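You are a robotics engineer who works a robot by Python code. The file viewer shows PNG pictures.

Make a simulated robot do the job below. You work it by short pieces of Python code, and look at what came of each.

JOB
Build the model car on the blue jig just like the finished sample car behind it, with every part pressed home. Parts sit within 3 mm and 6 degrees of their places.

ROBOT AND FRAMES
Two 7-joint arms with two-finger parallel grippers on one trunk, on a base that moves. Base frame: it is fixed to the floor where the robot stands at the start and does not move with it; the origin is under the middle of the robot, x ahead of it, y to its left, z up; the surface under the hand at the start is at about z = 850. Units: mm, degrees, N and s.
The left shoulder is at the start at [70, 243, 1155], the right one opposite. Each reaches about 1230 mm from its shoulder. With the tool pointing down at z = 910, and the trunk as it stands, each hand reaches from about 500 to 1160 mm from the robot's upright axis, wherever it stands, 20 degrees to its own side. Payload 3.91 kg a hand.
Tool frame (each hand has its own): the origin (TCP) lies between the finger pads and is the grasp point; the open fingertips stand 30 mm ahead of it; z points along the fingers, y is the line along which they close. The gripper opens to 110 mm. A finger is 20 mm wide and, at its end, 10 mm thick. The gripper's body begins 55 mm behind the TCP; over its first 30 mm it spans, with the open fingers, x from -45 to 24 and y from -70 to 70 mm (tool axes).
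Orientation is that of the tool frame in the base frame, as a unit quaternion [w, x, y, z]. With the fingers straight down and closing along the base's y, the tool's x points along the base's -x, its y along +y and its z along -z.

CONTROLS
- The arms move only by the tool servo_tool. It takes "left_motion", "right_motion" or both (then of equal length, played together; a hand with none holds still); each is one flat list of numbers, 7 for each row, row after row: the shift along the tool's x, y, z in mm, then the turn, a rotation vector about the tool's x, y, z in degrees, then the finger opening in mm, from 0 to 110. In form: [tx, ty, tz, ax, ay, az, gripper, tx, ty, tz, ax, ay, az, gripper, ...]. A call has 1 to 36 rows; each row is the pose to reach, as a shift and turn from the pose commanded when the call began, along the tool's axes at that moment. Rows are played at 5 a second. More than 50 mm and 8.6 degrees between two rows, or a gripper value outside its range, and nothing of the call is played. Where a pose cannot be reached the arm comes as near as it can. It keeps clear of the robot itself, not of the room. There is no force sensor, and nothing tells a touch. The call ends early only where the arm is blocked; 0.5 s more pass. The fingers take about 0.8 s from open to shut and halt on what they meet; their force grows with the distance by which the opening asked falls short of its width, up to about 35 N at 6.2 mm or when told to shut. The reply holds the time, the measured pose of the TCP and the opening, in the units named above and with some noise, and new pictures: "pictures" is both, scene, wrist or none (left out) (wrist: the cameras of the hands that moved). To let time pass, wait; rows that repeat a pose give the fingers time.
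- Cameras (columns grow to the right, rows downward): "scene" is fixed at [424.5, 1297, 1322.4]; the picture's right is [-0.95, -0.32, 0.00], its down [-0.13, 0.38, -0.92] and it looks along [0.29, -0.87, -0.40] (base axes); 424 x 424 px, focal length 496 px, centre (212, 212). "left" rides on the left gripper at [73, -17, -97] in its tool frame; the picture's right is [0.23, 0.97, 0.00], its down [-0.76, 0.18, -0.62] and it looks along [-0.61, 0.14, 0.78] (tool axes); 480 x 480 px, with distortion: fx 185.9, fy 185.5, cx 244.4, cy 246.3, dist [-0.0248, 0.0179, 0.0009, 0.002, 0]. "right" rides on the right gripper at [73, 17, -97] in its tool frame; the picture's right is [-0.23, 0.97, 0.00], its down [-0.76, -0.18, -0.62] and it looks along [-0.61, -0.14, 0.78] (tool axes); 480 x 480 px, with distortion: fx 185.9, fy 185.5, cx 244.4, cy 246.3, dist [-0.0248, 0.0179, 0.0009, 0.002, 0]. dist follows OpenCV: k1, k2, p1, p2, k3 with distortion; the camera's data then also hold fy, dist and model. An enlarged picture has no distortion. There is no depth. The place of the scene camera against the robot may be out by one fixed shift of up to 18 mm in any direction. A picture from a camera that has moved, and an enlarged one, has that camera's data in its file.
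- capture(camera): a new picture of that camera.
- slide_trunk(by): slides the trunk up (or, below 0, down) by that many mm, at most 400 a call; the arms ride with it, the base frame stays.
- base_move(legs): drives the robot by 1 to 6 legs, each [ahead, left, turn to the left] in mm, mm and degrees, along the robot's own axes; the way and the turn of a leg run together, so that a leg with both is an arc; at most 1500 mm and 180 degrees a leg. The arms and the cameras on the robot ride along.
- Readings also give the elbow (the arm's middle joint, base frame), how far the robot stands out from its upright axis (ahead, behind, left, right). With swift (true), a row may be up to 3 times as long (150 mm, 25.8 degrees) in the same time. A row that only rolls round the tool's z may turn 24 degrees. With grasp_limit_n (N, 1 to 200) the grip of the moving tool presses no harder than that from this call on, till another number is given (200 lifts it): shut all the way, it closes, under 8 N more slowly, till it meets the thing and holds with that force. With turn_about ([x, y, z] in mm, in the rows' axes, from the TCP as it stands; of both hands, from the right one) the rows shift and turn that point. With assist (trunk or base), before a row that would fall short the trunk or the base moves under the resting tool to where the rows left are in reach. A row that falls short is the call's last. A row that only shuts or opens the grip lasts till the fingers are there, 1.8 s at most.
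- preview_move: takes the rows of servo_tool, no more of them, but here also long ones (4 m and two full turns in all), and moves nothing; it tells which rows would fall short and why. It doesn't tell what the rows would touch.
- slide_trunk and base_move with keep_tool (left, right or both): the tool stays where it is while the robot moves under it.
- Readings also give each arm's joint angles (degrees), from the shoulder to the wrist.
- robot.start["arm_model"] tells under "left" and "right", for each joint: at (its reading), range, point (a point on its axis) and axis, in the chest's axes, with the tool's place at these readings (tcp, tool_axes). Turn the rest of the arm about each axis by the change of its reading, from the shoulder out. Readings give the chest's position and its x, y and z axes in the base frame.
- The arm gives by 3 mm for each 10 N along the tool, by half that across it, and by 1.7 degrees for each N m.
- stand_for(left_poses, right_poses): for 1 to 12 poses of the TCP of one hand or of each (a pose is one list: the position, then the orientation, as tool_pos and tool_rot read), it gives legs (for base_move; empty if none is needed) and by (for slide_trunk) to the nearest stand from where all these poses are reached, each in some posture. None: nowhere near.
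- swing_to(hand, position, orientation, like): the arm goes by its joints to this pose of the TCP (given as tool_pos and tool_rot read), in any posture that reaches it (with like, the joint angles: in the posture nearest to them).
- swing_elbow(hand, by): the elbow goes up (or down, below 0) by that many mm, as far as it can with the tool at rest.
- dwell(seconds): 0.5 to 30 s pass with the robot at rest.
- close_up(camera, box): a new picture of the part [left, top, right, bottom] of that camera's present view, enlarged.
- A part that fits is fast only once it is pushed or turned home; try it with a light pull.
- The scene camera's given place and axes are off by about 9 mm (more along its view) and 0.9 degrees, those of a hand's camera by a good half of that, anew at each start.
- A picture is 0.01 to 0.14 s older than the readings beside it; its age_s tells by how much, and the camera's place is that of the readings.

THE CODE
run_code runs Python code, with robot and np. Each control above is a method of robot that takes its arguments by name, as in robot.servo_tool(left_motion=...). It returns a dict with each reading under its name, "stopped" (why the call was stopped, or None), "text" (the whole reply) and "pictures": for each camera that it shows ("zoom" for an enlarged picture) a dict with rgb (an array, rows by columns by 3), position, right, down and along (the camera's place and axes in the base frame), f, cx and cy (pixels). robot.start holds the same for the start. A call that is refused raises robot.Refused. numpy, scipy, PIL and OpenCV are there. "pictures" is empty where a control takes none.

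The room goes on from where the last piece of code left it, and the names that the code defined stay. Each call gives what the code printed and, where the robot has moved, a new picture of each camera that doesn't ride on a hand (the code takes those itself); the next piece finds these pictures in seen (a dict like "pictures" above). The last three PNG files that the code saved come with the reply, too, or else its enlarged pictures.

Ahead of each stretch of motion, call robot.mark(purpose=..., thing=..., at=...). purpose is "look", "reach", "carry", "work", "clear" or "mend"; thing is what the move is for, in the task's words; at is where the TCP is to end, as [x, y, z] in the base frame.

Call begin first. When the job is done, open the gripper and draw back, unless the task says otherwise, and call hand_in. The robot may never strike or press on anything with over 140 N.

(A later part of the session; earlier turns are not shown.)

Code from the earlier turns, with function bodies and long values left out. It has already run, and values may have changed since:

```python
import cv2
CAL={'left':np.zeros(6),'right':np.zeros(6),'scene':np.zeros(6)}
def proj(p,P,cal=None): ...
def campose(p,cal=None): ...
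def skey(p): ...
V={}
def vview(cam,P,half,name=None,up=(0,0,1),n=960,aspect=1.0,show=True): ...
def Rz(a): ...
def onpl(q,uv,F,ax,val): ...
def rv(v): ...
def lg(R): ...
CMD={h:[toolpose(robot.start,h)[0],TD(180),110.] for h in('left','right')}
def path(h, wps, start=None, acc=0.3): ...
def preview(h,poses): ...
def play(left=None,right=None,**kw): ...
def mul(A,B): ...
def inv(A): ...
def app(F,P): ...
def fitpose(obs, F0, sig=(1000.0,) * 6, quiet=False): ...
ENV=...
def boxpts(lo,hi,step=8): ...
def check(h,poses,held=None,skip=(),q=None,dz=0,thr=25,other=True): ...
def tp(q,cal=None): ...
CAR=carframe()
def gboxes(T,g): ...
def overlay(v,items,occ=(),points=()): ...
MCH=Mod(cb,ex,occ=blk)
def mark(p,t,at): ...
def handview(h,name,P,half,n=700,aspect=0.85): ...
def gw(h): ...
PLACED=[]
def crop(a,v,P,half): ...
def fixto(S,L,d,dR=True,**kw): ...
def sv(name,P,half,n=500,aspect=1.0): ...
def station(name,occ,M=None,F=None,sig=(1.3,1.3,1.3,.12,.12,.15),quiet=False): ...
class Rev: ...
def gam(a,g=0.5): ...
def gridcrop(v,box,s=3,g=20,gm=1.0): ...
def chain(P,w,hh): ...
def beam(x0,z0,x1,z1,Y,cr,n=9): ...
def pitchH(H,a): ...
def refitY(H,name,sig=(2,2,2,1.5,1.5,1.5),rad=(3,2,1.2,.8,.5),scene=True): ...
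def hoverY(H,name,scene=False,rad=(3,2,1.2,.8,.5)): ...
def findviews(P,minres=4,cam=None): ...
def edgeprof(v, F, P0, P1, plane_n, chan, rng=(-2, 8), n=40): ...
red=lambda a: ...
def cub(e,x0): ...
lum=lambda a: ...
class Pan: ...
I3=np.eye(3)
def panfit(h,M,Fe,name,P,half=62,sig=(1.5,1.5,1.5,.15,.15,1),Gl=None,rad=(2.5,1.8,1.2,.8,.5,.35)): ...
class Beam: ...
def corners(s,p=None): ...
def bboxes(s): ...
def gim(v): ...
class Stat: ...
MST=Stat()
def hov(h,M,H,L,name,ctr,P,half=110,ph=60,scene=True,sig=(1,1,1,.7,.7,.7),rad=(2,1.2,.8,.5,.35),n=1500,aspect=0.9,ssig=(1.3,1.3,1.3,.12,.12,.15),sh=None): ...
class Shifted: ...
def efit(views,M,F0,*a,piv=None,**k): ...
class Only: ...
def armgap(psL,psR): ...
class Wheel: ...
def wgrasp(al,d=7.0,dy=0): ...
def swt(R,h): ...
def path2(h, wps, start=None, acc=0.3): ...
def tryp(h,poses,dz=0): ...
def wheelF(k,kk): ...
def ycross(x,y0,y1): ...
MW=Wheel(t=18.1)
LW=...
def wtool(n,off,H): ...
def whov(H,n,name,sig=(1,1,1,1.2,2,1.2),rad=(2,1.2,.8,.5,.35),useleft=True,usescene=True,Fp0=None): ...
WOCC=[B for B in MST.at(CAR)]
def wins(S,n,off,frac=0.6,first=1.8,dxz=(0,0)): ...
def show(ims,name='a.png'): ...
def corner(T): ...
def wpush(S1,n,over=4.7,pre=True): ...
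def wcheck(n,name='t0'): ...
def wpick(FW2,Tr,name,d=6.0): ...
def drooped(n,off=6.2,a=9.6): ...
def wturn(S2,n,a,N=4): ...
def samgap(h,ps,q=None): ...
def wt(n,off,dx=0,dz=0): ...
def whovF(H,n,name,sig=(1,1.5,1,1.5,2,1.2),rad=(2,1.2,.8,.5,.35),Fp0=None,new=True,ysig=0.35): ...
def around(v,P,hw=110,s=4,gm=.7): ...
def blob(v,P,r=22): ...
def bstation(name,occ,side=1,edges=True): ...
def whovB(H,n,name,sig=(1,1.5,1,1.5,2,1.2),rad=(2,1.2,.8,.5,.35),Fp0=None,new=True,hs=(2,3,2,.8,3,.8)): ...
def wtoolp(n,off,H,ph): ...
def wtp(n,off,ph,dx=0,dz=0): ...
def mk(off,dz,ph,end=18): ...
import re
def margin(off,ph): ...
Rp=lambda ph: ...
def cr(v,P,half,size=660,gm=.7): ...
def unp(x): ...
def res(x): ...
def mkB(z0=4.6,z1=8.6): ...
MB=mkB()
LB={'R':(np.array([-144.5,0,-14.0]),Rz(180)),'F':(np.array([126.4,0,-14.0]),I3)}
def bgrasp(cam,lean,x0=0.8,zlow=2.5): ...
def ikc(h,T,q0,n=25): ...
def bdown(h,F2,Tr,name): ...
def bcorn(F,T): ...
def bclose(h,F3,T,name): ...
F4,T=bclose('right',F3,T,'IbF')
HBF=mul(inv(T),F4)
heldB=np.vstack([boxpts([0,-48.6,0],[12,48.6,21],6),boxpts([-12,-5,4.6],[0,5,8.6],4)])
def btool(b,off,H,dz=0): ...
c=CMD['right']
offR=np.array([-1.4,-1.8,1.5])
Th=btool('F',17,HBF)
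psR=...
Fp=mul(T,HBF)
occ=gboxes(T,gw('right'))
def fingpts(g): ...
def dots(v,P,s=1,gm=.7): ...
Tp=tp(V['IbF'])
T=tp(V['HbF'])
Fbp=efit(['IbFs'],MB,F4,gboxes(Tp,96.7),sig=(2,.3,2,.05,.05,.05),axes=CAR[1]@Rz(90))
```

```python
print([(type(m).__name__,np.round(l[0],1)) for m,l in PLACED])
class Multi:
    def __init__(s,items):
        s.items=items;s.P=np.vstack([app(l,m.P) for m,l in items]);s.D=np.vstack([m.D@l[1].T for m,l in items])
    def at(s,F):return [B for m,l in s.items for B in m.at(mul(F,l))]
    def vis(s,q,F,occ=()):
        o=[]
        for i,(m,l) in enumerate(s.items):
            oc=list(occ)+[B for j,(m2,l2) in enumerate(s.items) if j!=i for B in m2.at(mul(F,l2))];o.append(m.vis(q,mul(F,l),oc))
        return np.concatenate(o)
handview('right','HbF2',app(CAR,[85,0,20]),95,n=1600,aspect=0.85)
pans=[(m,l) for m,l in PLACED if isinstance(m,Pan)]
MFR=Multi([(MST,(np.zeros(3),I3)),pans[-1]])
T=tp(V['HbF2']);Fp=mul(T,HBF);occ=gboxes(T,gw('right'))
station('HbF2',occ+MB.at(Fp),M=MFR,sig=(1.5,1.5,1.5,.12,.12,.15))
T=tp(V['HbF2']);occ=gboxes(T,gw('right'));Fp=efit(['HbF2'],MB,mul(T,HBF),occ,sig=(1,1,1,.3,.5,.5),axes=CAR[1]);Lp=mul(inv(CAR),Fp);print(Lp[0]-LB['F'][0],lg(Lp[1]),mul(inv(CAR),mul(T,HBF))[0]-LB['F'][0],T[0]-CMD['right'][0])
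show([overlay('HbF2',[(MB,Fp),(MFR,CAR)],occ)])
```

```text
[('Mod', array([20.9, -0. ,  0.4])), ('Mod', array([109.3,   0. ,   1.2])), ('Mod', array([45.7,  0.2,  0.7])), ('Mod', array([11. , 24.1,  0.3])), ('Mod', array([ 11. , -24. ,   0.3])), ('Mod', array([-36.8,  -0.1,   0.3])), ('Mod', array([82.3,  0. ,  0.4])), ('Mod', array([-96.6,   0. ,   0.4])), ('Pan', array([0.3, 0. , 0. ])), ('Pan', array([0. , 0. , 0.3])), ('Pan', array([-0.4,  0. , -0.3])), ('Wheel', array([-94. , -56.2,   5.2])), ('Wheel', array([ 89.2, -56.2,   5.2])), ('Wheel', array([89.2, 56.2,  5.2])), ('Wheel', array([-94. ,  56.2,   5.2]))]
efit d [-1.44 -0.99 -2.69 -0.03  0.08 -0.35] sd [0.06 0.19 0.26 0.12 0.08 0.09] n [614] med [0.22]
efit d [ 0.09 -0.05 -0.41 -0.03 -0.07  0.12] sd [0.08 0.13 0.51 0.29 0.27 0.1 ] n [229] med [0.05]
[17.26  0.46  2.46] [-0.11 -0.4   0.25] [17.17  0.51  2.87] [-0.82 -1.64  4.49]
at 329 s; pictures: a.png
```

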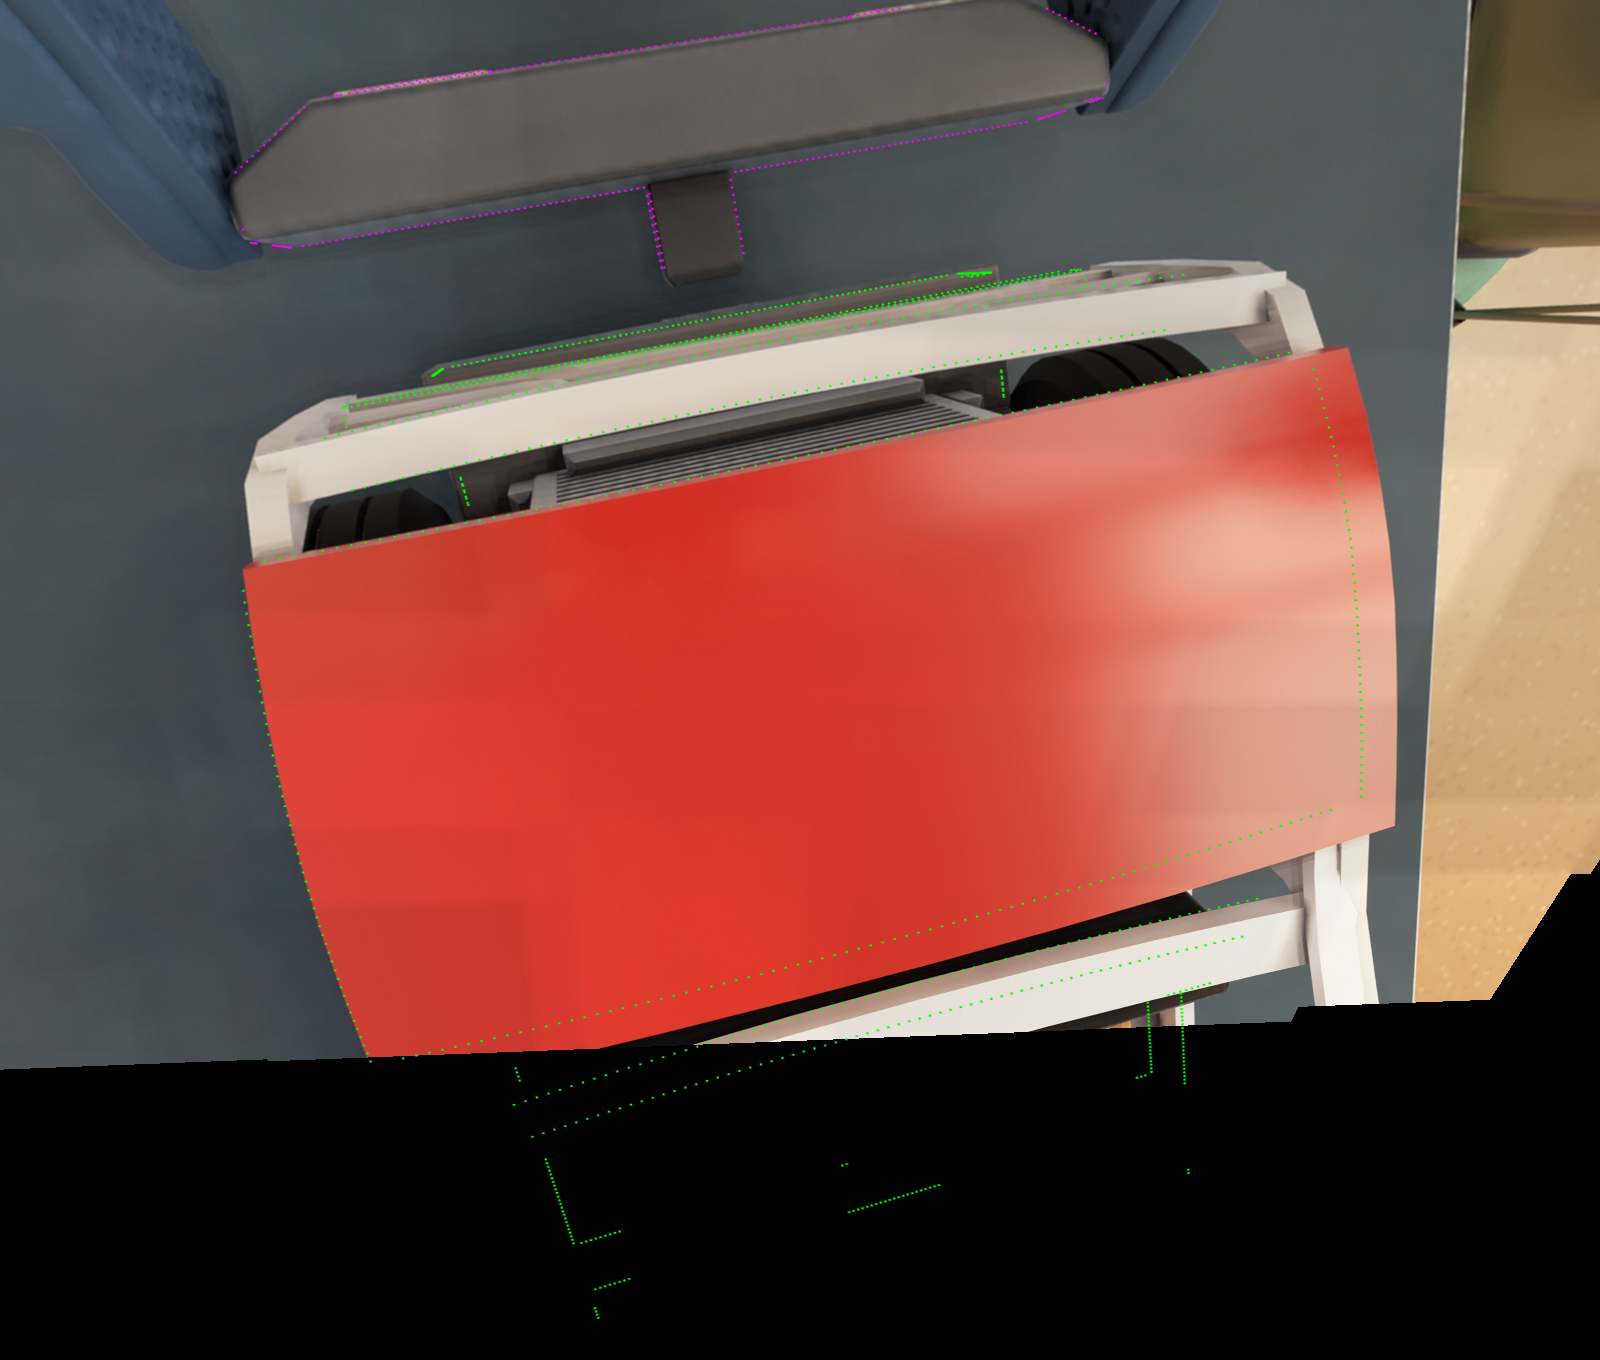

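```python
CAL.pop(skey(V['HbF2']),None)
handview('right','HbF3',app(CAR,[128,0,-5]),42,n=1900,aspect=0.36)
mh,lh=pans[-1];print([a for a in dir(mh) if not a.startswith('_')]);print(mh.P.min(0),mh.P.max(0))
for sx,sy in((1,1),(1,-1),(-1,-1)):
    i=np.argmax(mh.P@[sx,sy,0]);print(app(lh,mh.P[i]))
a=gridcrop('HbF3',[0,0,1900,684],1,50,.6);show([a])
```

```text
['D', 'E', 'P', 'at', 'boxes', 'cr', 'f', 'prof', 'r', 'sag', 'surf', 'sy', 't', 'vis']
[ 68.   -52.61  42.07] [116.9   52.61  53.26]
[114.54  50.2   44.62]
[114.54 -50.2   44.62]
[ 69.56 -52.32  50.5 ]
at 329 s; pictures: a.png
```

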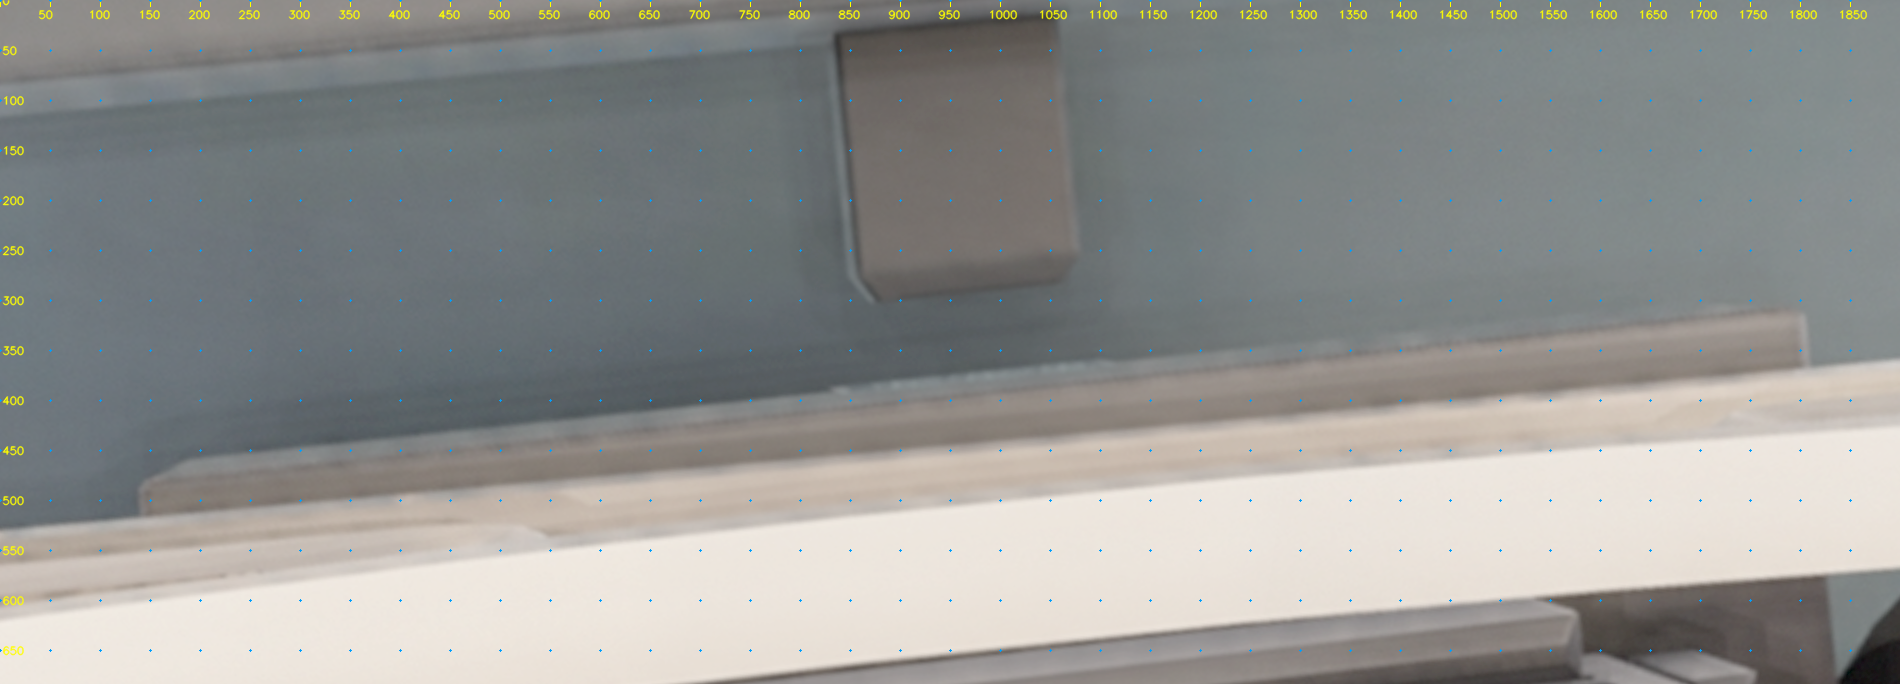

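```python
for v in('HbF','HbF2','HbF3'):CAL.pop(skey(V[v]),None)
print(skey(V['HbF2'])==skey(V['HbF3']),[app(inv(CAR),campose(V[v])[0]) for v in('HbF','HbF2','HbF3')])
V['HbF3']['sig']=2
ob=[('HbF3',(126.4,35.8,0),(139,485)),('HbF3',(126.4,-35.8,0),(1806,313)),('HbF3',(126.4,6.3,-7),(830,389)),('HbF3',(126.4,-6.3,-7),(1115,361))]
Fc=fitpose(ob,CAR,sig=(3,3,3,.05,.05,.3));T=tp(V['HbF3']);print(mul(inv(Fc),mul(T,HBF))[0]-LB['F'][0])
print('tongue',[onpl(V['HbF3'],uv,Fc,2,-5.3) for uv in[(837,36),(1057,20),(857,270),(1079,252)]])
Fh=efit(['HbF2'],Multi([pans[-1]]),Fc,[],sig=(1.5,1.5,2,.05,.05,.2),axes=CAR[1],rad=(2,1.2,.8,.5,.35));print('by hood',mul(inv(Fh),mul(tp(V['HbF2']),HBF))[0]-LB['F'][0])
Fp=efit(['HbF'],MB,mul(tp(V['HbF']),HBF),occ,sig=(2,2,2,.2,.2,.5),axes=CAR[1]);print(mul(inv(Fc),Fp)[0]-LB['F'][0],lg(Fp[1]@Fc[1].T)@CAR[1])
show([overlay('HbF2',[(MB,Fp),(Multi([(MST,(np.zeros(3),I3)),pans[-1]]),Fc)],occ)[:1100]])
```

```text
True [array([132.56,  16.98, 137.95]), array([132.56,  16.98, 137.95]), array([132.56,  16.98, 137.95])]
fit [543.43 327.01 902.44] yaw -77.43 tilt [-0.    0.01] d [-1.01  0.18  1.16 -0.01 -0.   -0.05] sd [0.43 0.19 0.28 0.05 0.05 0.2 ]
 res [ 6.2  8.4 10.7  8.3]
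[16.11 -0.3  -1.2 ]
tongue [array([142.22,   4.78,  -5.3 ]), array([142.05,  -4.97,  -5.3 ]), array([131.97,   4.92,  -5.3 ]), array([131.79,  -4.94,  -5.3 ])]
efit d [-0.56 -1.19 -0.27 -0.01 -0.01 -0.4 ] sd [0.06 0.13 0.1  0.05 0.05 0.08] n [243] med [0.11]
by hood [16.65  1.89 -0.97]
efit d [ 0.09 -0.06 -0.35  0.    0.04  0.03] sd [0.09 0.13 0.51 0.2  0.18 0.1 ] n [286] med [0.06]
[16.2  -0.36 -1.55] [-0.11 -0.21 -0.14]
at 329 s; pictures: a.png
```

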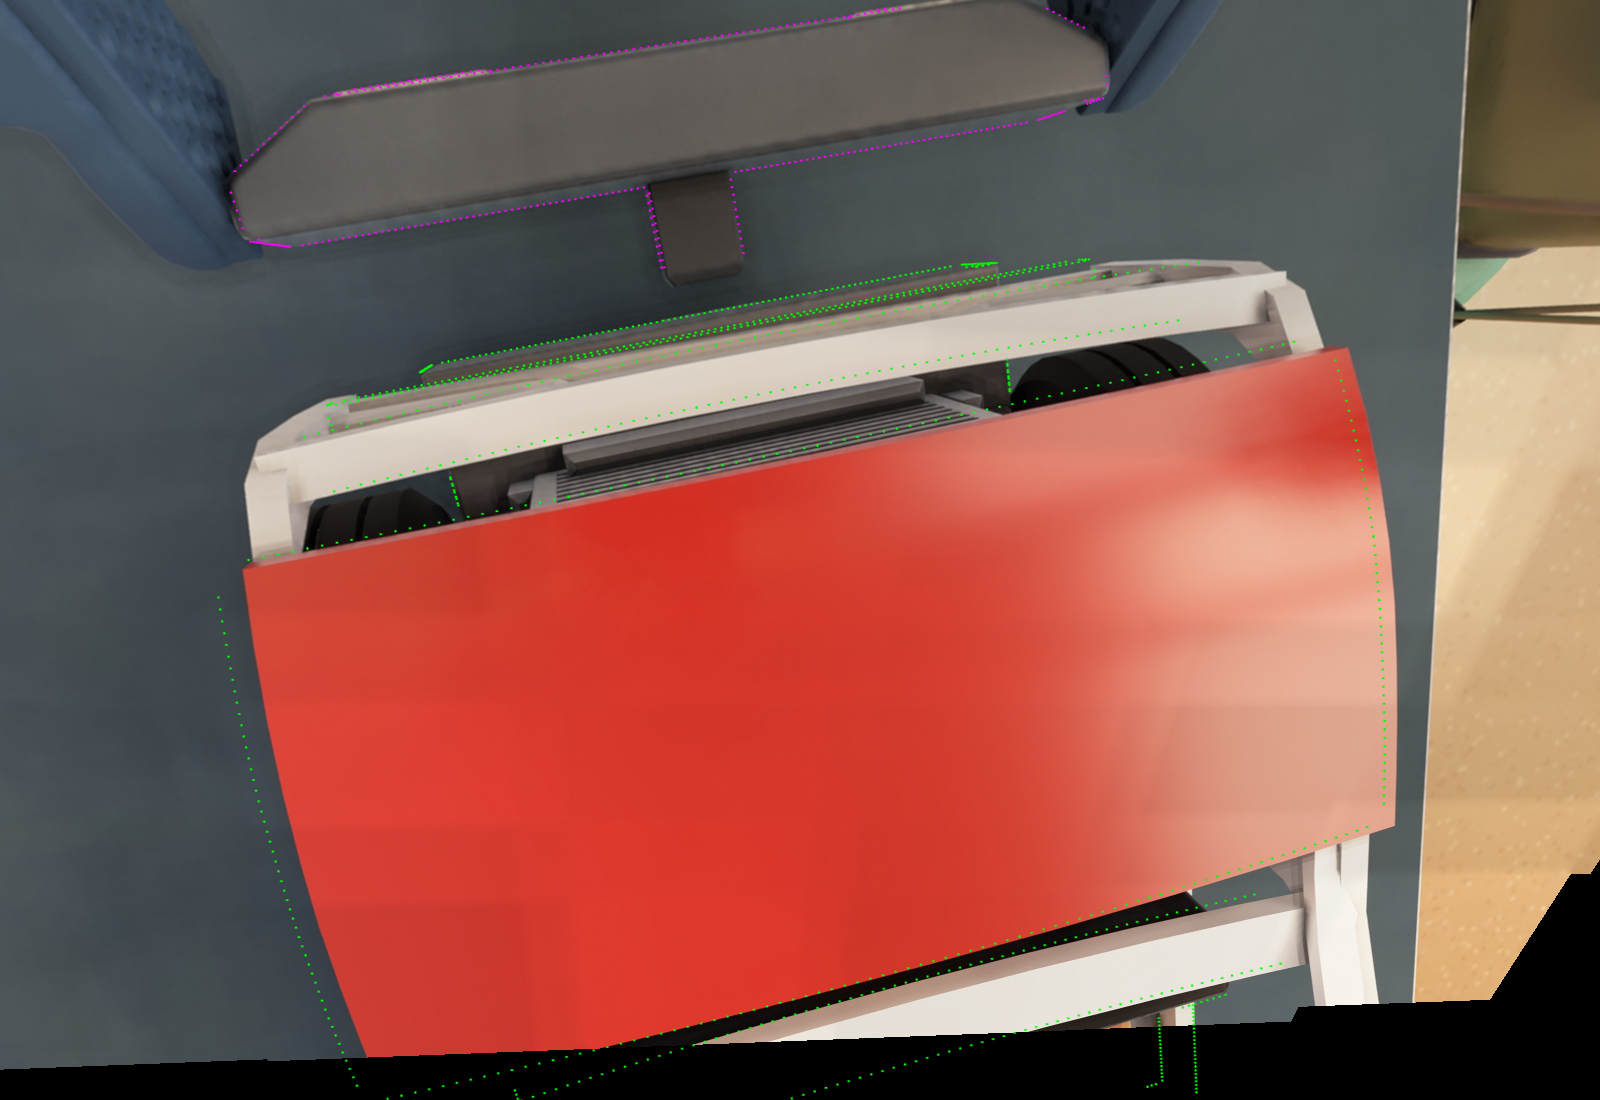

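```python
sv('Scar2',app(CAR,[-10,0,35]),85,n=1500,aspect=1.0)
allb=lambda skip:[B for m,l in PLACED if m is not skip for B in m.at(mul(CAR,l))]
Fch=efit(['Scar2'],MCH,CAR,allb(None)+MST.at(CAR)[9:]+WOCC,sig=(.01,2,2,1,.01,.01),axes=CAR[1],rad=(2,1.2,.8,.5,.35))
its=[]
for m,l in pans:
    F=efit(['Scar2'],m,mul(CAR,l),allb(m),sig=(.01,2,2,1,.01,1),axes=CAR[1],rad=(2.5,2,1.2,.8,.5,.35),piv=m.P.mean(0));its.append((m,F));print(app(inv(Fch),app(F,m.P.mean(0)))-m.P.mean(0))
show([overlay('Scar2',[(MST,CAR)]+[(m,mul(CAR,l)) for m,l in pans],[])])
```

```text
efit d [-0.    0.28  0.41 -0.55  0.    0.  ] sd [0.01 0.14 0.41 0.89 0.01 0.01] n [200] med [0.17]
efit d [-0.    1.33  0.09 -0.02  0.   -0.81] sd [0.01 0.14 0.06 0.31 0.01 0.66] n [259] med [0.06]
[ 0.3   0.37 -0.32]
efit d [-0.    0.86  0.15  0.15 -0.   -0.11] sd [0.01 0.26 0.07 0.3  0.01 0.72] n [213] med [0.11]
[-0.   -0.22  0.04]
efit d [-0.   -1.72  0.65  0.08  0.   -0.09] sd [0.01 0.45 0.05 0.31 0.01 0.93] n [100] med [0.06]
[-0.4  -2.46 -0.08]
at 329 s; pictures: a.png
```

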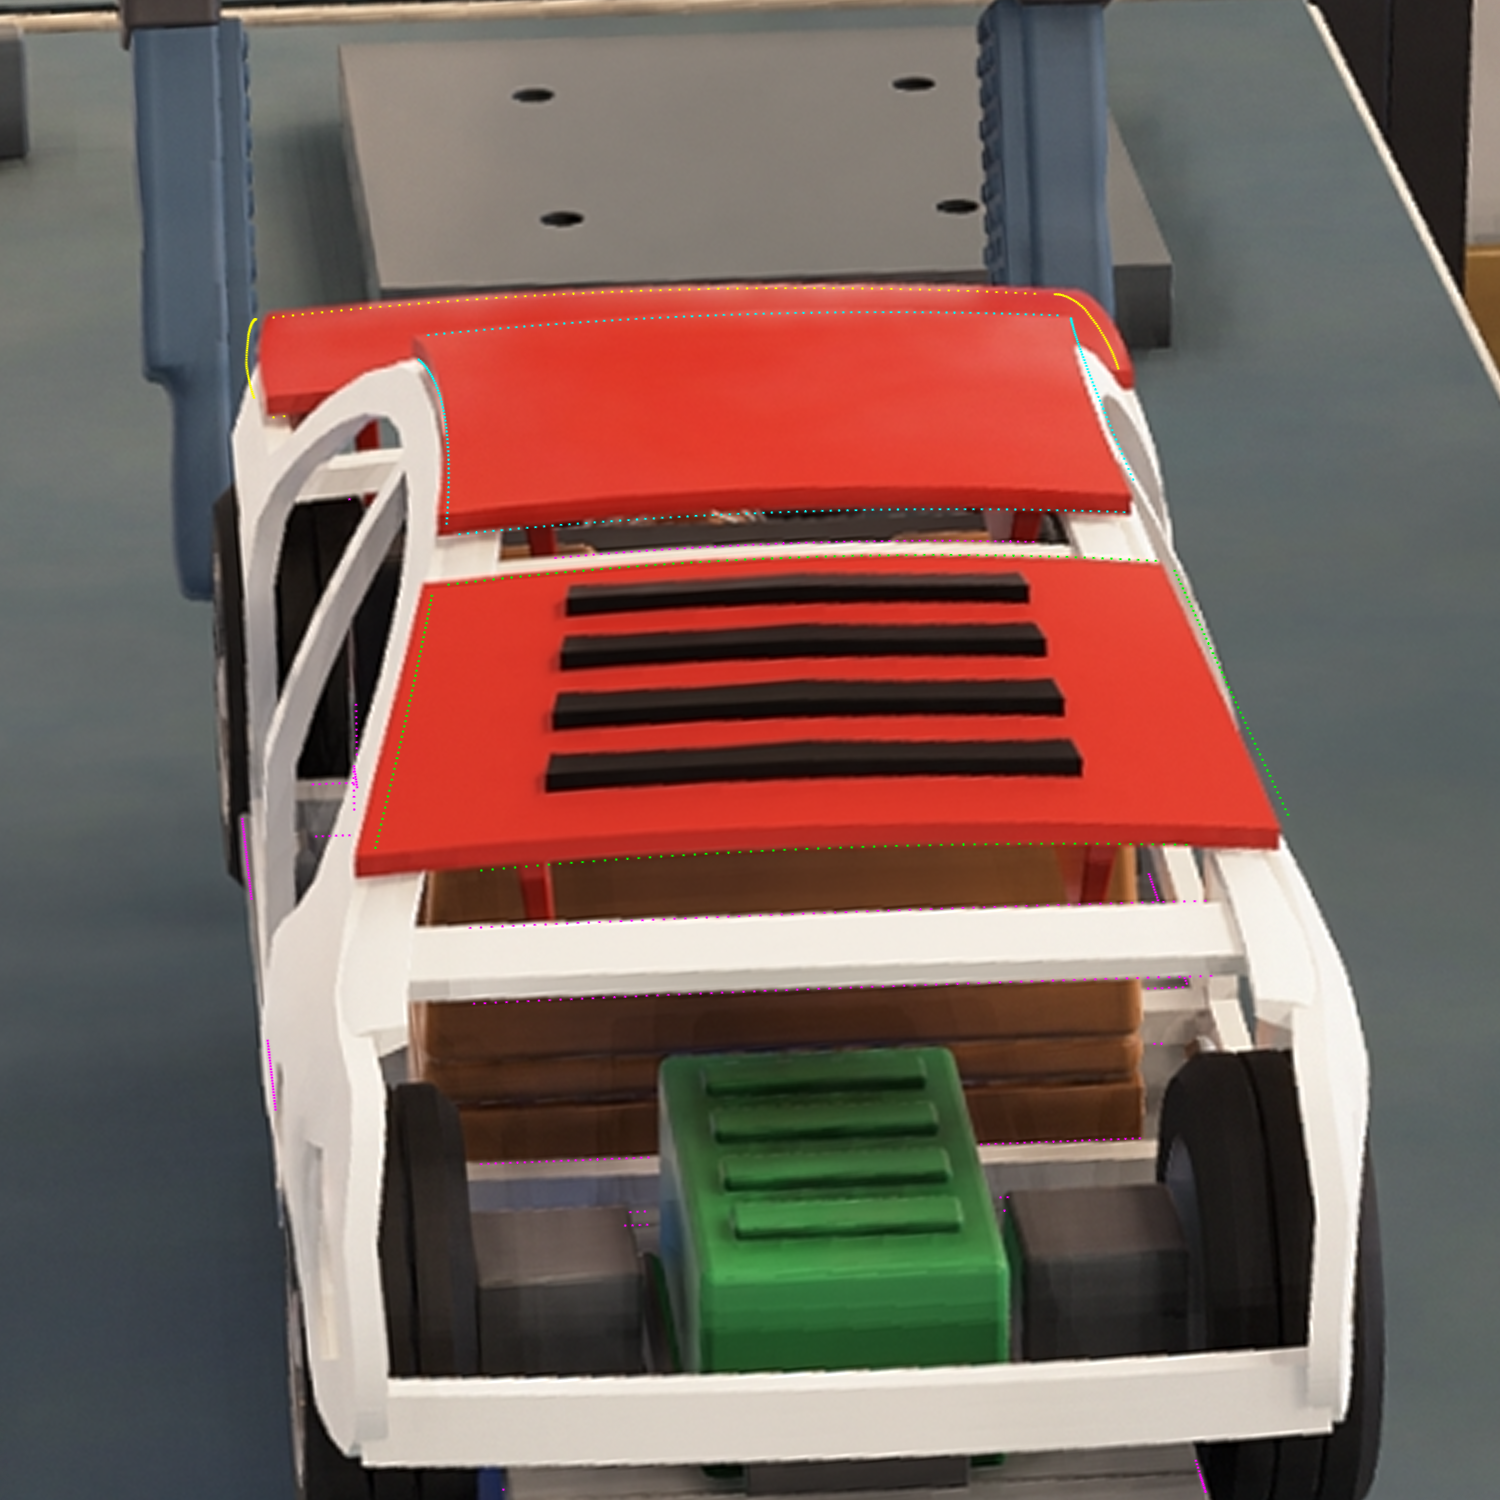

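```python
def warp_to(v,ref):
    q=V[v];r=V[ref];H_,W_=r['rgb'].shape[:2];u,w=np.meshgrid(np.arange(W_)+.5,np.arange(H_)+.5)
    c,R=campose(r);d=np.stack([(u-r['cx'])/r['f'],(w-r['cy'])/r['f'],np.ones_like(u)],-1)@R.T
    uv=proj(q,(c+d*1000).reshape(-1,3)).reshape(H_,W_,2).astype(np.float32)-.5
    return cv2.remap(q['rgb'],uv[...,0],uv[...,1],cv2.INTER_LINEAR)
ims=[]
for old in('Hhd3s','Hrf3s','Hha5s'):
    a=warp_to(old,'Scar2');g0=cv2.cvtColor(a,cv2.COLOR_RGB2GRAY);g1=cv2.cvtColor(V['Scar2']['rgb'],cv2.COLOR_RGB2GRAY)
    ims.append(np.stack([g0,g1,g1],-1))
show([ims[0][200:1100,150:1400]],'a.png');show([ims[2][300:1500,150:1450]],'b.png')
```

```text
at 329 s; pictures: a.png, b.png
```

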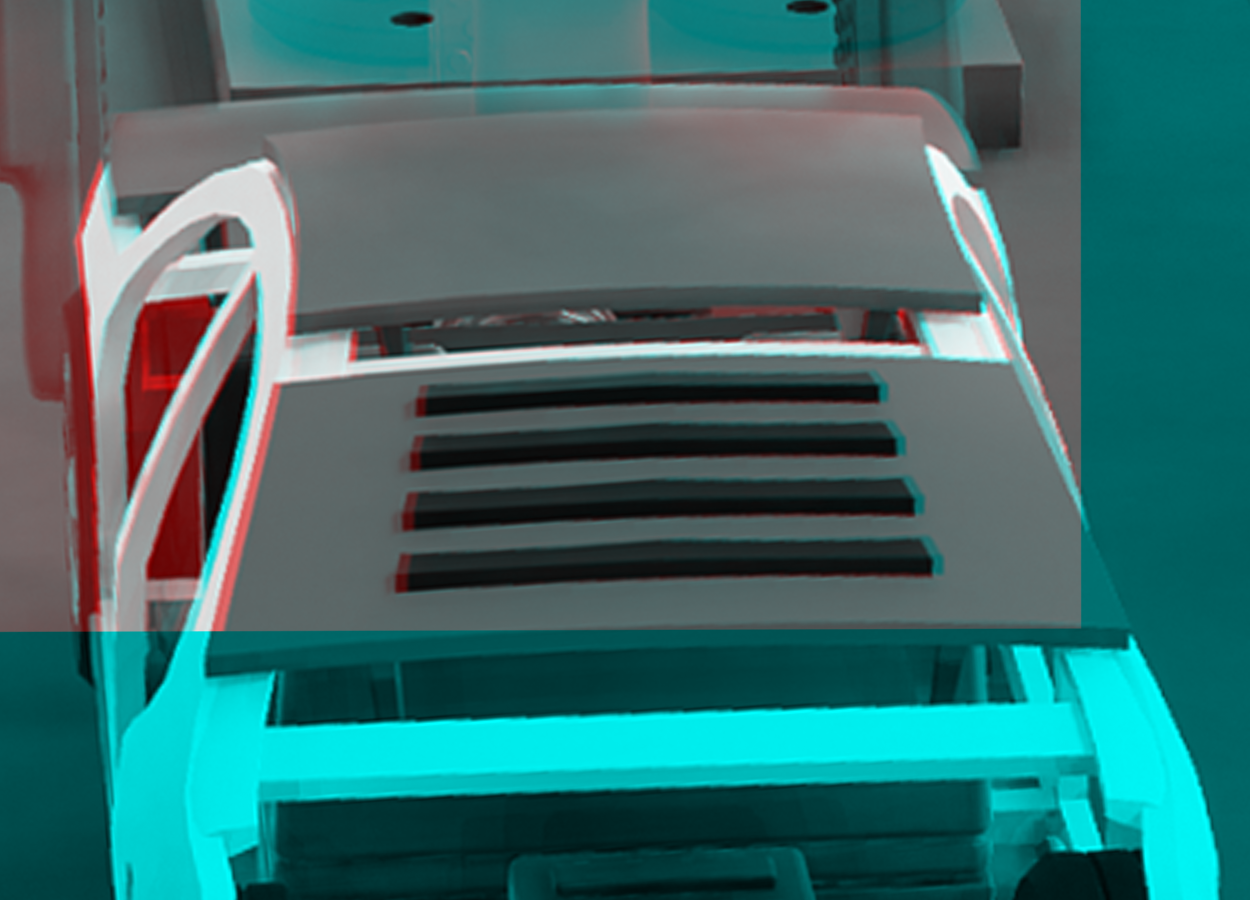

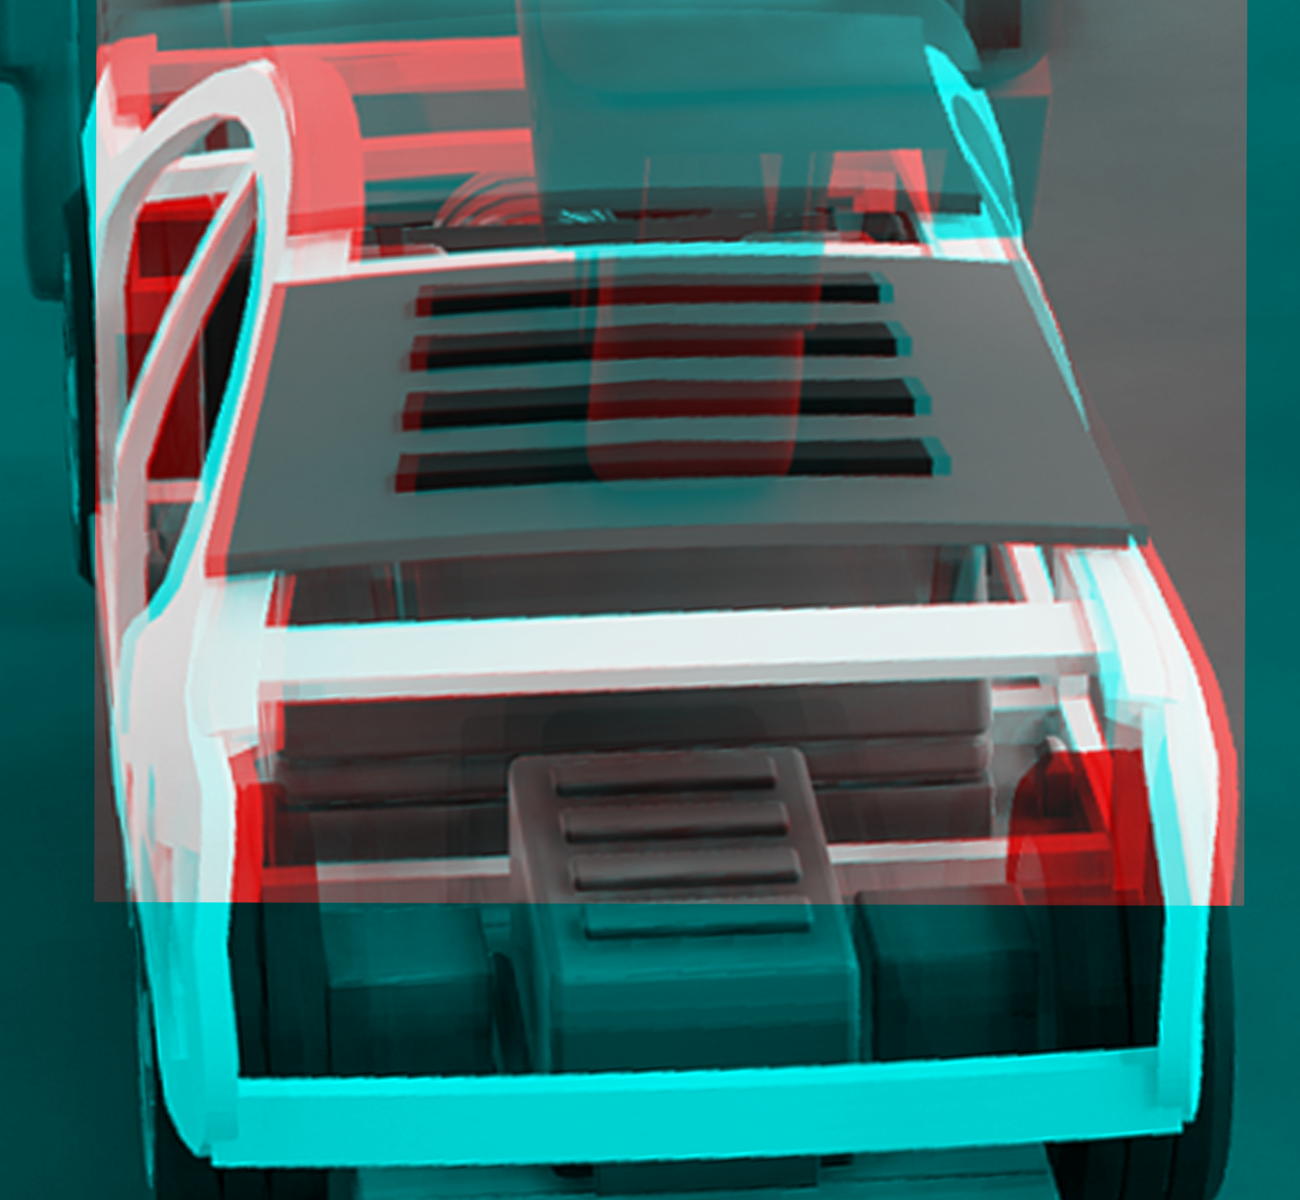

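```python
ref=V['Scar2']['rgb'];pxmm=1500/170*np.linalg.norm(app(CAR,[-10,0,35])-campose(V['Scar2'])[0])/np.linalg.norm(app(CAR,[-100,0,50])-campose(V['Scar2'])[0])
ROI={'rearFar':(335,880,440,1000),'rearNear':(1200,860,1310,990),'hatchFar':(350,640,450,860),'hatchNear':(1170,600,1290,830),'Bfar':(385,420,440,560),'fendFar':(235,400,300,480)}
def edge(a):
    g=cv2.GaussianBlur(a.astype(np.float32).mean(2),(0,0),1.5);return cv2.Sobel(g,cv2.CV_32F,1,0)
E0=edge(ref)
for v in[k for k in V if V[k]['cam']=='scene' and re.match(r'(Hbd|Scar$|Hha|Hrf|Hhd|Hnr|Hnf|Hff|Hfr|HbFs2|SslR)',k)]:
    a=warp_to(v,'Scar2');E=edge(a);o=[]
    for k,(x0,y0,x1,y1) in ROI.items():
        if (a[y0-3:y1+3,x0-28:x1+28].sum(2)==0).mean()>0.001:continue
        m=cv2.matchTemplate(E[y0-2:y1+2,x0-26:x1+26],E0[y0:y1,x0:x1],cv2.TM_CCOEFF_NORMED);j,i=np.unravel_index(m.argmax(),m.shape)
        if m.max()>0.55:o.append('%s %.1f(%.1f)'%(k,-(i-26)/pxmm,m.max()))
    print(v,o)
```

```text
Hbds []
Hbd2s ['fendFar -2.5(0.6)']
Hbd3s ['hatchFar 1.6(0.6)']
Hbd4s ['rearFar -2.2(0.9)', 'rearNear -2.0(0.6)', 'hatchFar -1.4(0.6)', 'Bfar -0.7(0.6)', 'fendFar 1.6(0.7)']
Scar ['rearFar -2.2(0.9)', 'rearNear -2.0(0.6)', 'hatchFar -1.5(0.6)', 'Bfar -0.7(0.6)', 'fendFar 1.6(0.7)']
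Hhas ['hatchFar -1.5(0.6)']
Hha2s ['rearFar -2.2(0.8)', 'rearNear -2.1(0.6)', 'hatchFar -1.5(0.6)', 'Bfar -0.7(0.6)']
Hha3s ['rearFar -2.2(0.8)', 'rearNear -2.1(0.6)', 'hatchFar -1.7(0.7)', 'Bfar -0.8(0.6)']
Hha4s ['rearFar -2.2(0.9)', 'rearNear -2.1(0.6)', 'hatchFar -1.7(0.7)', 'Bfar -0.7(0.7)']
Hha5s ['rearFar -2.3(0.8)', 'rearNear -2.1(0.6)', 'hatchFar -1.7(0.7)', 'Bfar -0.8(0.6)']
Hrfs ['Bfar -0.8(0.7)']
Hrf2s ['hatchFar -1.7(0.7)', 'Bfar -0.7(0.8)']
Hrf3s ['hatchFar -1.5(0.7)', 'Bfar -0.6(0.8)']
Hhds ['Bfar -0.4(0.8)', 'fendFar 1.9(0.8)']
Hhd2s ['Bfar -0.4(0.9)', 'fendFar 0.6(0.9)']
Hhd3s ['Bfar -0.5(0.9)', 'fendFar 0.6(0.9)']
Hnrs []
Hnr2s []
Hnr3s []
Hnr4s []
Hnfs ['rearNear -1.4(0.7)', 'hatchNear -0.4(0.6)']
Hnf2s ['rearNear -1.4(0.7)', 'hatchNear -0.4(0.6)']
Hnf3s ['rearNear 0.0(0.9)', 'hatchNear 0.1(0.9)']
Hnf4s ['rearNear 0.0(0.9)', 'hatchNear -0.1(0.9)']
Hnf5s ['rearNear 0.0(0.9)', 'hatchNear -0.1(0.9)']
Hnf6s ['rearNear 0.0(1.0)', 'hatchNear -0.1(0.9)']
Hffs ['rearFar 0.0(1.0)', 'hatchFar 0.1(0.9)', 'Bfar 0.0(1.0)', 'fendFar 0.0(0.9)']
Hff2s ['rearFar 0.0(1.0)', 'hatchFar 0.1(1.0)', 'Bfar 0.0(1.0)', 'fendFar 0.0(0.9)']
Hff3s ['rearFar 0.0(1.0)', 'hatchFar 0.0(1.0)', 'Bfar 0.0(1.0)', 'fendFar 0.0(0.9)']
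Hff4s ['rearFar 0.1(1.0)', 'hatchFar 0.0(1.0)', 'Bfar 0.0(0.9)', 'fendFar 0.0(0.9)']
Hfrs []
Hfr2s []
Hfr3s []
Hfr4s []
SslR []
HbFs2 ['rearFar 0.0(1.0)', 'rearNear 0.0(1.0)', 'hatchFar 0.0(1.0)', 'hatchNear -0.1(1.0)', 'Bfar 0.0(1.0)', 'fendFar 0.0(1.0)']
at 329 s; pictures: none, as the robot has not moved
```

```python
L=LB['F'];Lp=(L[0]+[16.15,-0.3,-1.0],rv([0,-0.1,-0.1])@L[1]);Fp=mul(CAR,Lp)
T=mul(Fp,inv(HBF));S=dict(e=Lp[0]-L[0],r=lg(Lp[1]),H=HBF,T=T,Fp=Fp,Lp=Lp,c=(CMD['right'][0].copy(),CMD['right'][1].copy()));print('off',T[0]-S['c'][0])
ps=path('right',[dict(fixto(S,L,[13.8,0,0.1],dR=False),v=1.6,r=0.5),dict(fixto(S,L,[9.5,0,0],dR=False),v=2.0)]);print(len(ps))
play(right=ps)
def bFcheck(name):
    handview('right',name,app(CAR,[124,0,0]),66,n=1700,aspect=0.45);T=tp(V[name]);occ=gboxes(T,gw('right'))
    Fp=efit([name],MB,mul(T,HBF),occ+MST.at(CAR),sig=(1.5,1,1,.2,2,.5),axes=CAR[1],piv=[4,0,14]);H=mul(inv(T),Fp);print('slip',mul(inv(HBF),H)[0],lg(HBF[1].T@H[1]),'raw',mul(inv(CAR),Fp)[0]-LB['F'][0])
    sv(name+'s',app(CAR,[135,50,10]),45,n=700);return T,Fp
T,Fp=bFcheck('HbF4');show([gridcrop('HbF4',[0,0,1700,765],1.1,50,.6)],'a.png');show([dots('HbF4s',app(mul(mul(CAR,(L[0]+[9.5,0,0],I3)),inv(HBF)),fingpts(96.7)),2)[100:1000,350:900]],'b.png')
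```

```text
off [-1.93 -0.98  0.54]
4
right t 330.3 pos [579.9 173.1 921.9] d [-0.53 -2.39  0.57] drot [-0.29  0.09 -0.11] grip 96.7 q [91.6, 21.5, -98.0, 115.3, -88.1, 58.0, -10.2] elb [588.4, -406.6, 1162.9]
efit d [ 0.16  0.03  0.12 -0.01 -0.85  0.56] sd [0.13 0.16 0.73 0.2  0.49 0.18] n [224] med [0.13]
slip [ 0.37 -0.01  0.07] [-0.01 -0.85  0.56] raw [11.19  0.42  0.92]
at 330 s; pictures: scene, a.png, b.png
```

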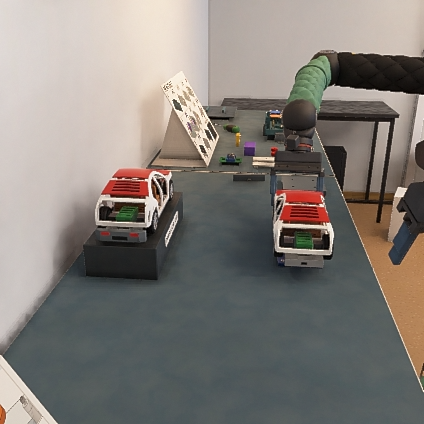

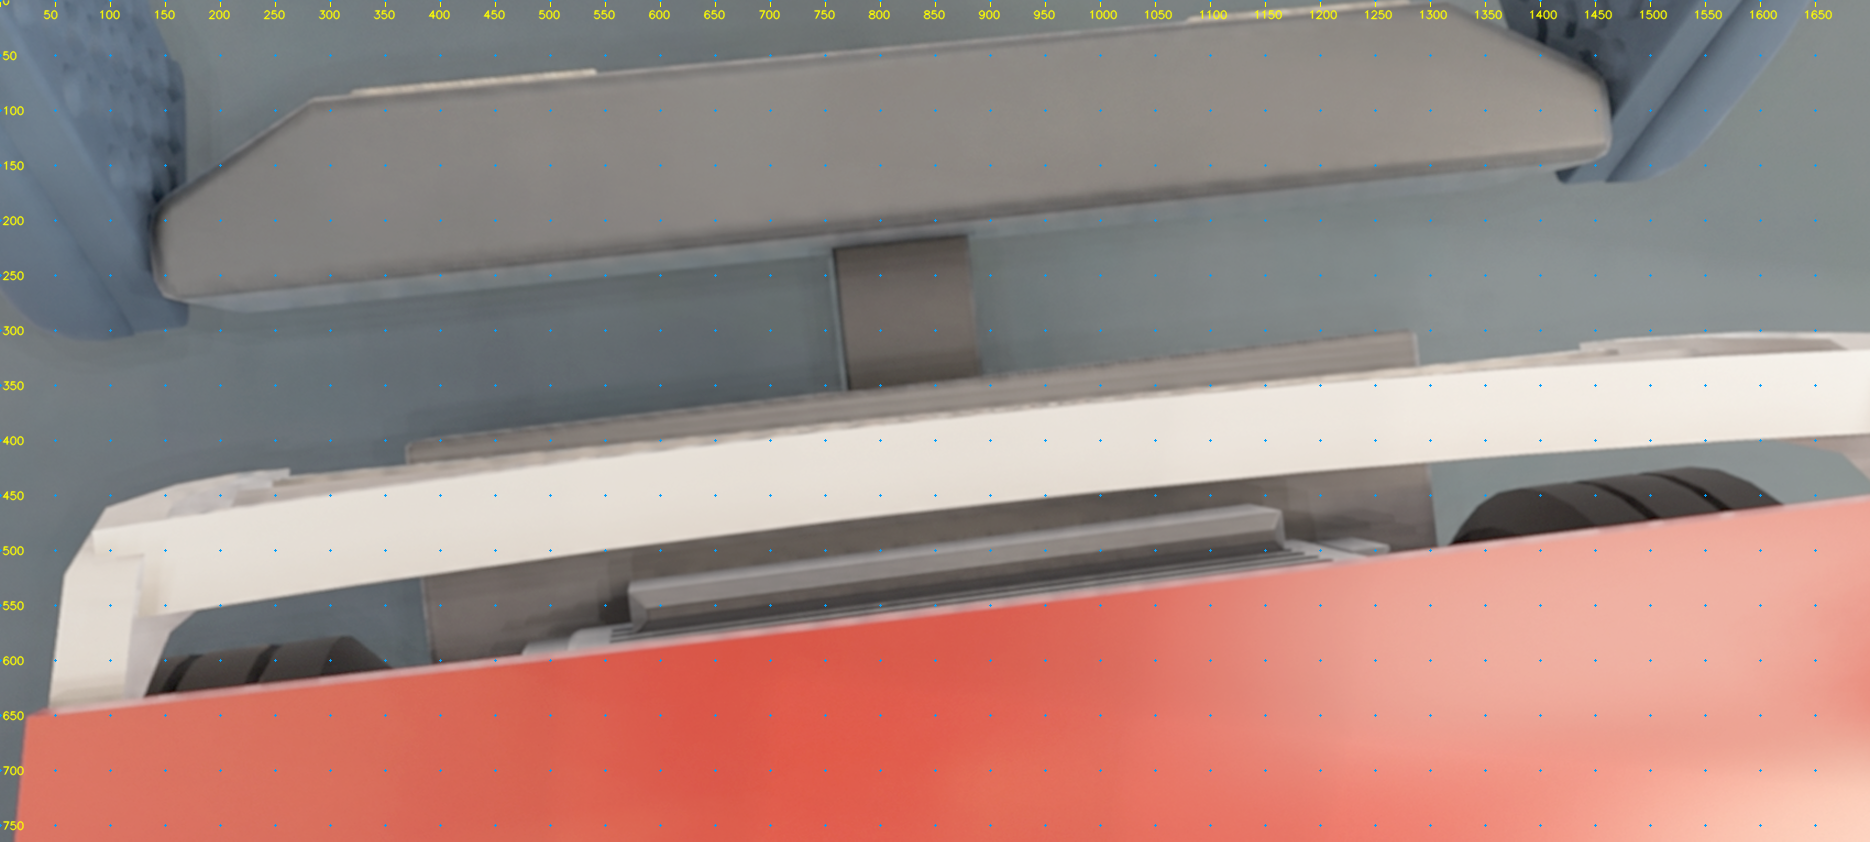

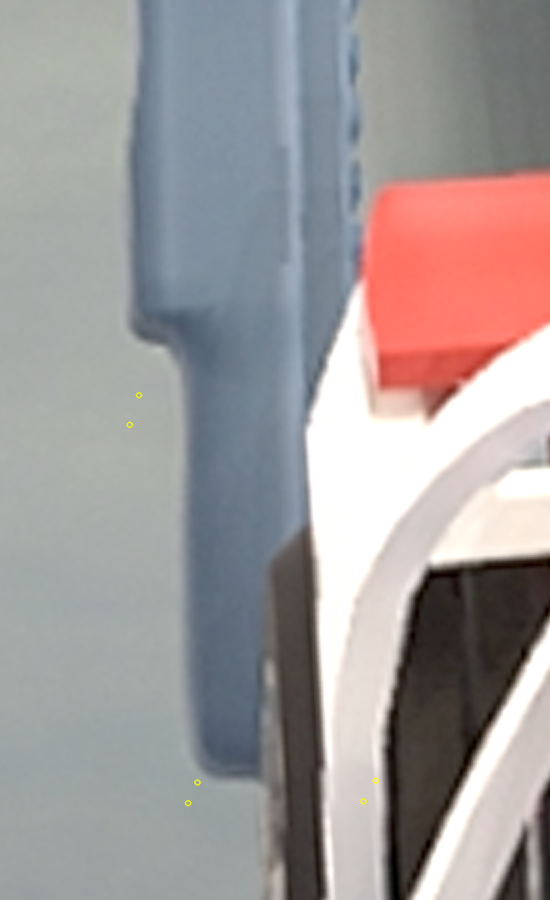

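```python
def bFmeas(name):
    handview('right',name,app(CAR,[132,0,0]),60,n=1500,aspect=0.5);T=tp(V[name]);occ=gboxes(T,gw('right'))
    Fp=efit([name],MB,mul(T,HBF),occ+MST.at(CAR),sig=(1.5,1,1,.2,2,.5),axes=CAR[1],piv=[4,0,14]);H=mul(inv(T),Fp);print('slip',mul(inv(HBF),H)[0],lg(HBF[1].T@H[1]))
    return T,Fp,occ
T,Fp,occ=bFmeas('HbF5')
V['HbF4']['sig']=1.5
Fc=fitpose([('HbF4',(126.4,35.8,0),(369,402)),('HbF4',(126.4,-35.8,0),(1286,300.5))],CAR,sig=(3,3,3,.05,.05,.5))
print('bumper',mul(inv(Fc),Fp)[0]-LB['F'][0],lg(Fp[1]@Fc[1].T)@CAR[1])
print('tongue',[onpl(V['HbF4'],uv,Fc,2,-5.3) for uv in[(758,226),(880,214),(770,354),(893,342)]])
show([gam(overlay('HbF5',[(MB,Fp),(MCH,Fc)],occ),.6)])
```

```text
efit d [ 0.54 -0.17 -0.73 -0.   -3.92  0.03] sd [0.08 0.2  0.59 0.2  0.31 0.1 ] n [414] med [0.05]
slip [ 1.5  -0.17 -0.97] [ 0.01 -3.92  0.03]
fit [544.98 326.74 902.26] yaw -77.44 tilt [-0.  0.] d [ 0.54 -0.1   0.98 -0.   -0.   -0.06] sd [0.28 0.1  0.34 0.05 0.05 0.13]
 res [0.1 0.1]
bumper [12.12 -0.12 -1.09] [-0.   -4.12 -0.06]
tongue [array([136.85,   5.  ,  -5.3 ]), array([136.83,  -4.86,  -5.3 ]), array([126.64,   5.17,  -5.3 ]), array([126.52,  -4.78,  -5.3 ])]
at 330 s; pictures: a.png
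```

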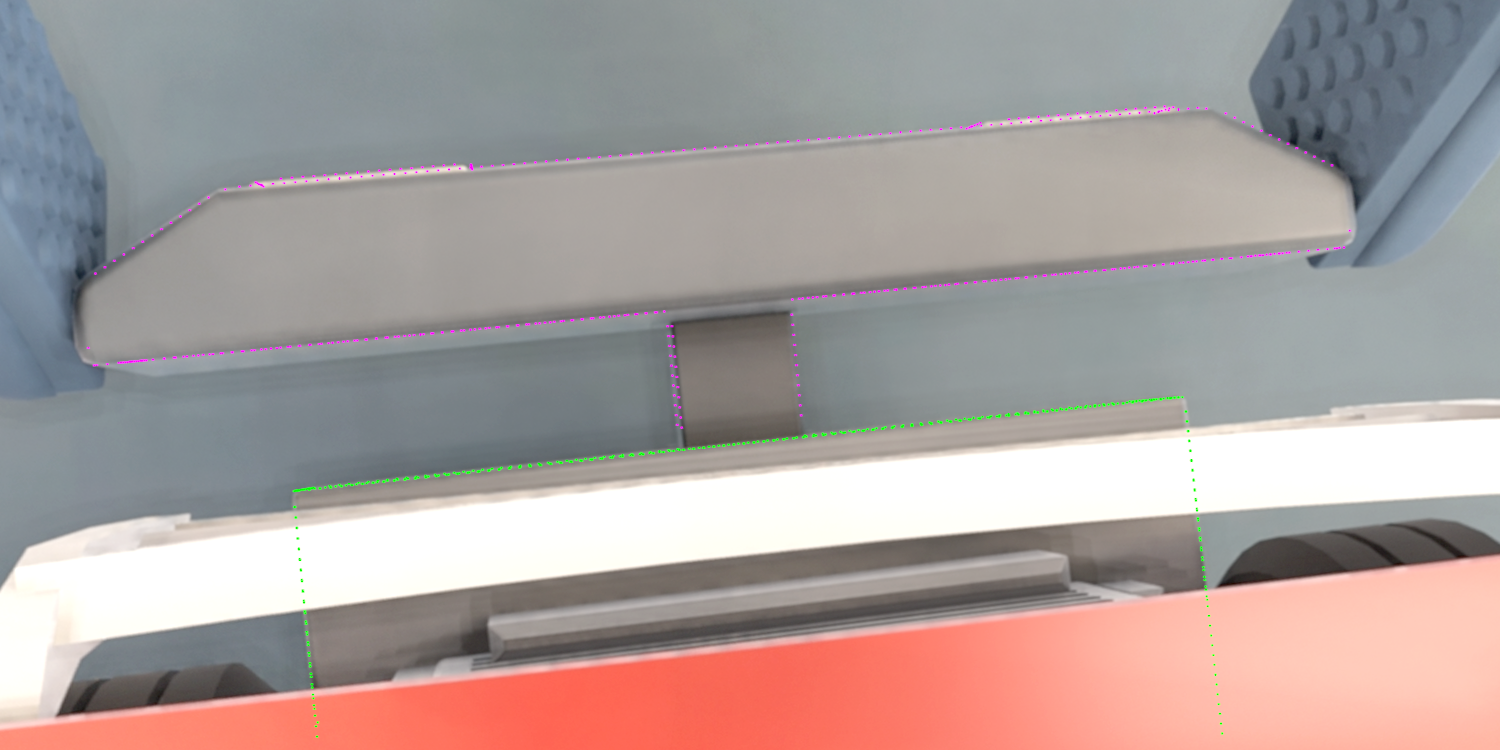

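```python
def toolwarp(v,H,Pl,zpl=None):
    # picture of view v on a grid of part-frame points (part held with hold H)
    T=tp(V[v]);uv=proj(V[v],app(mul(T,H),Pl.reshape(-1,3))).reshape(Pl.shape[:2]+(2,)).astype(np.float32)-.5
    return cv2.remap(V[v]['rgb'],uv[...,0],uv[...,1],cv2.INTER_LINEAR)
gy,gx=np.meshgrid(np.linspace(58,-58,1856),np.linspace(16,-16,512));Pl=np.stack([gx,gy,np.full_like(gx,21.)],-1)
a,b=[gam(toolwarp(v,HBF,Pl),.6) for v in('HbF','HbF5')];g0,g1=[cv2.cvtColor(i,cv2.COLOR_RGB2GRAY) for i in(a,b)]
show([np.vstack([a,b,np.stack([g0,g1,g1],-1)])])
```

```text
at 330 s; pictures: a.png
```

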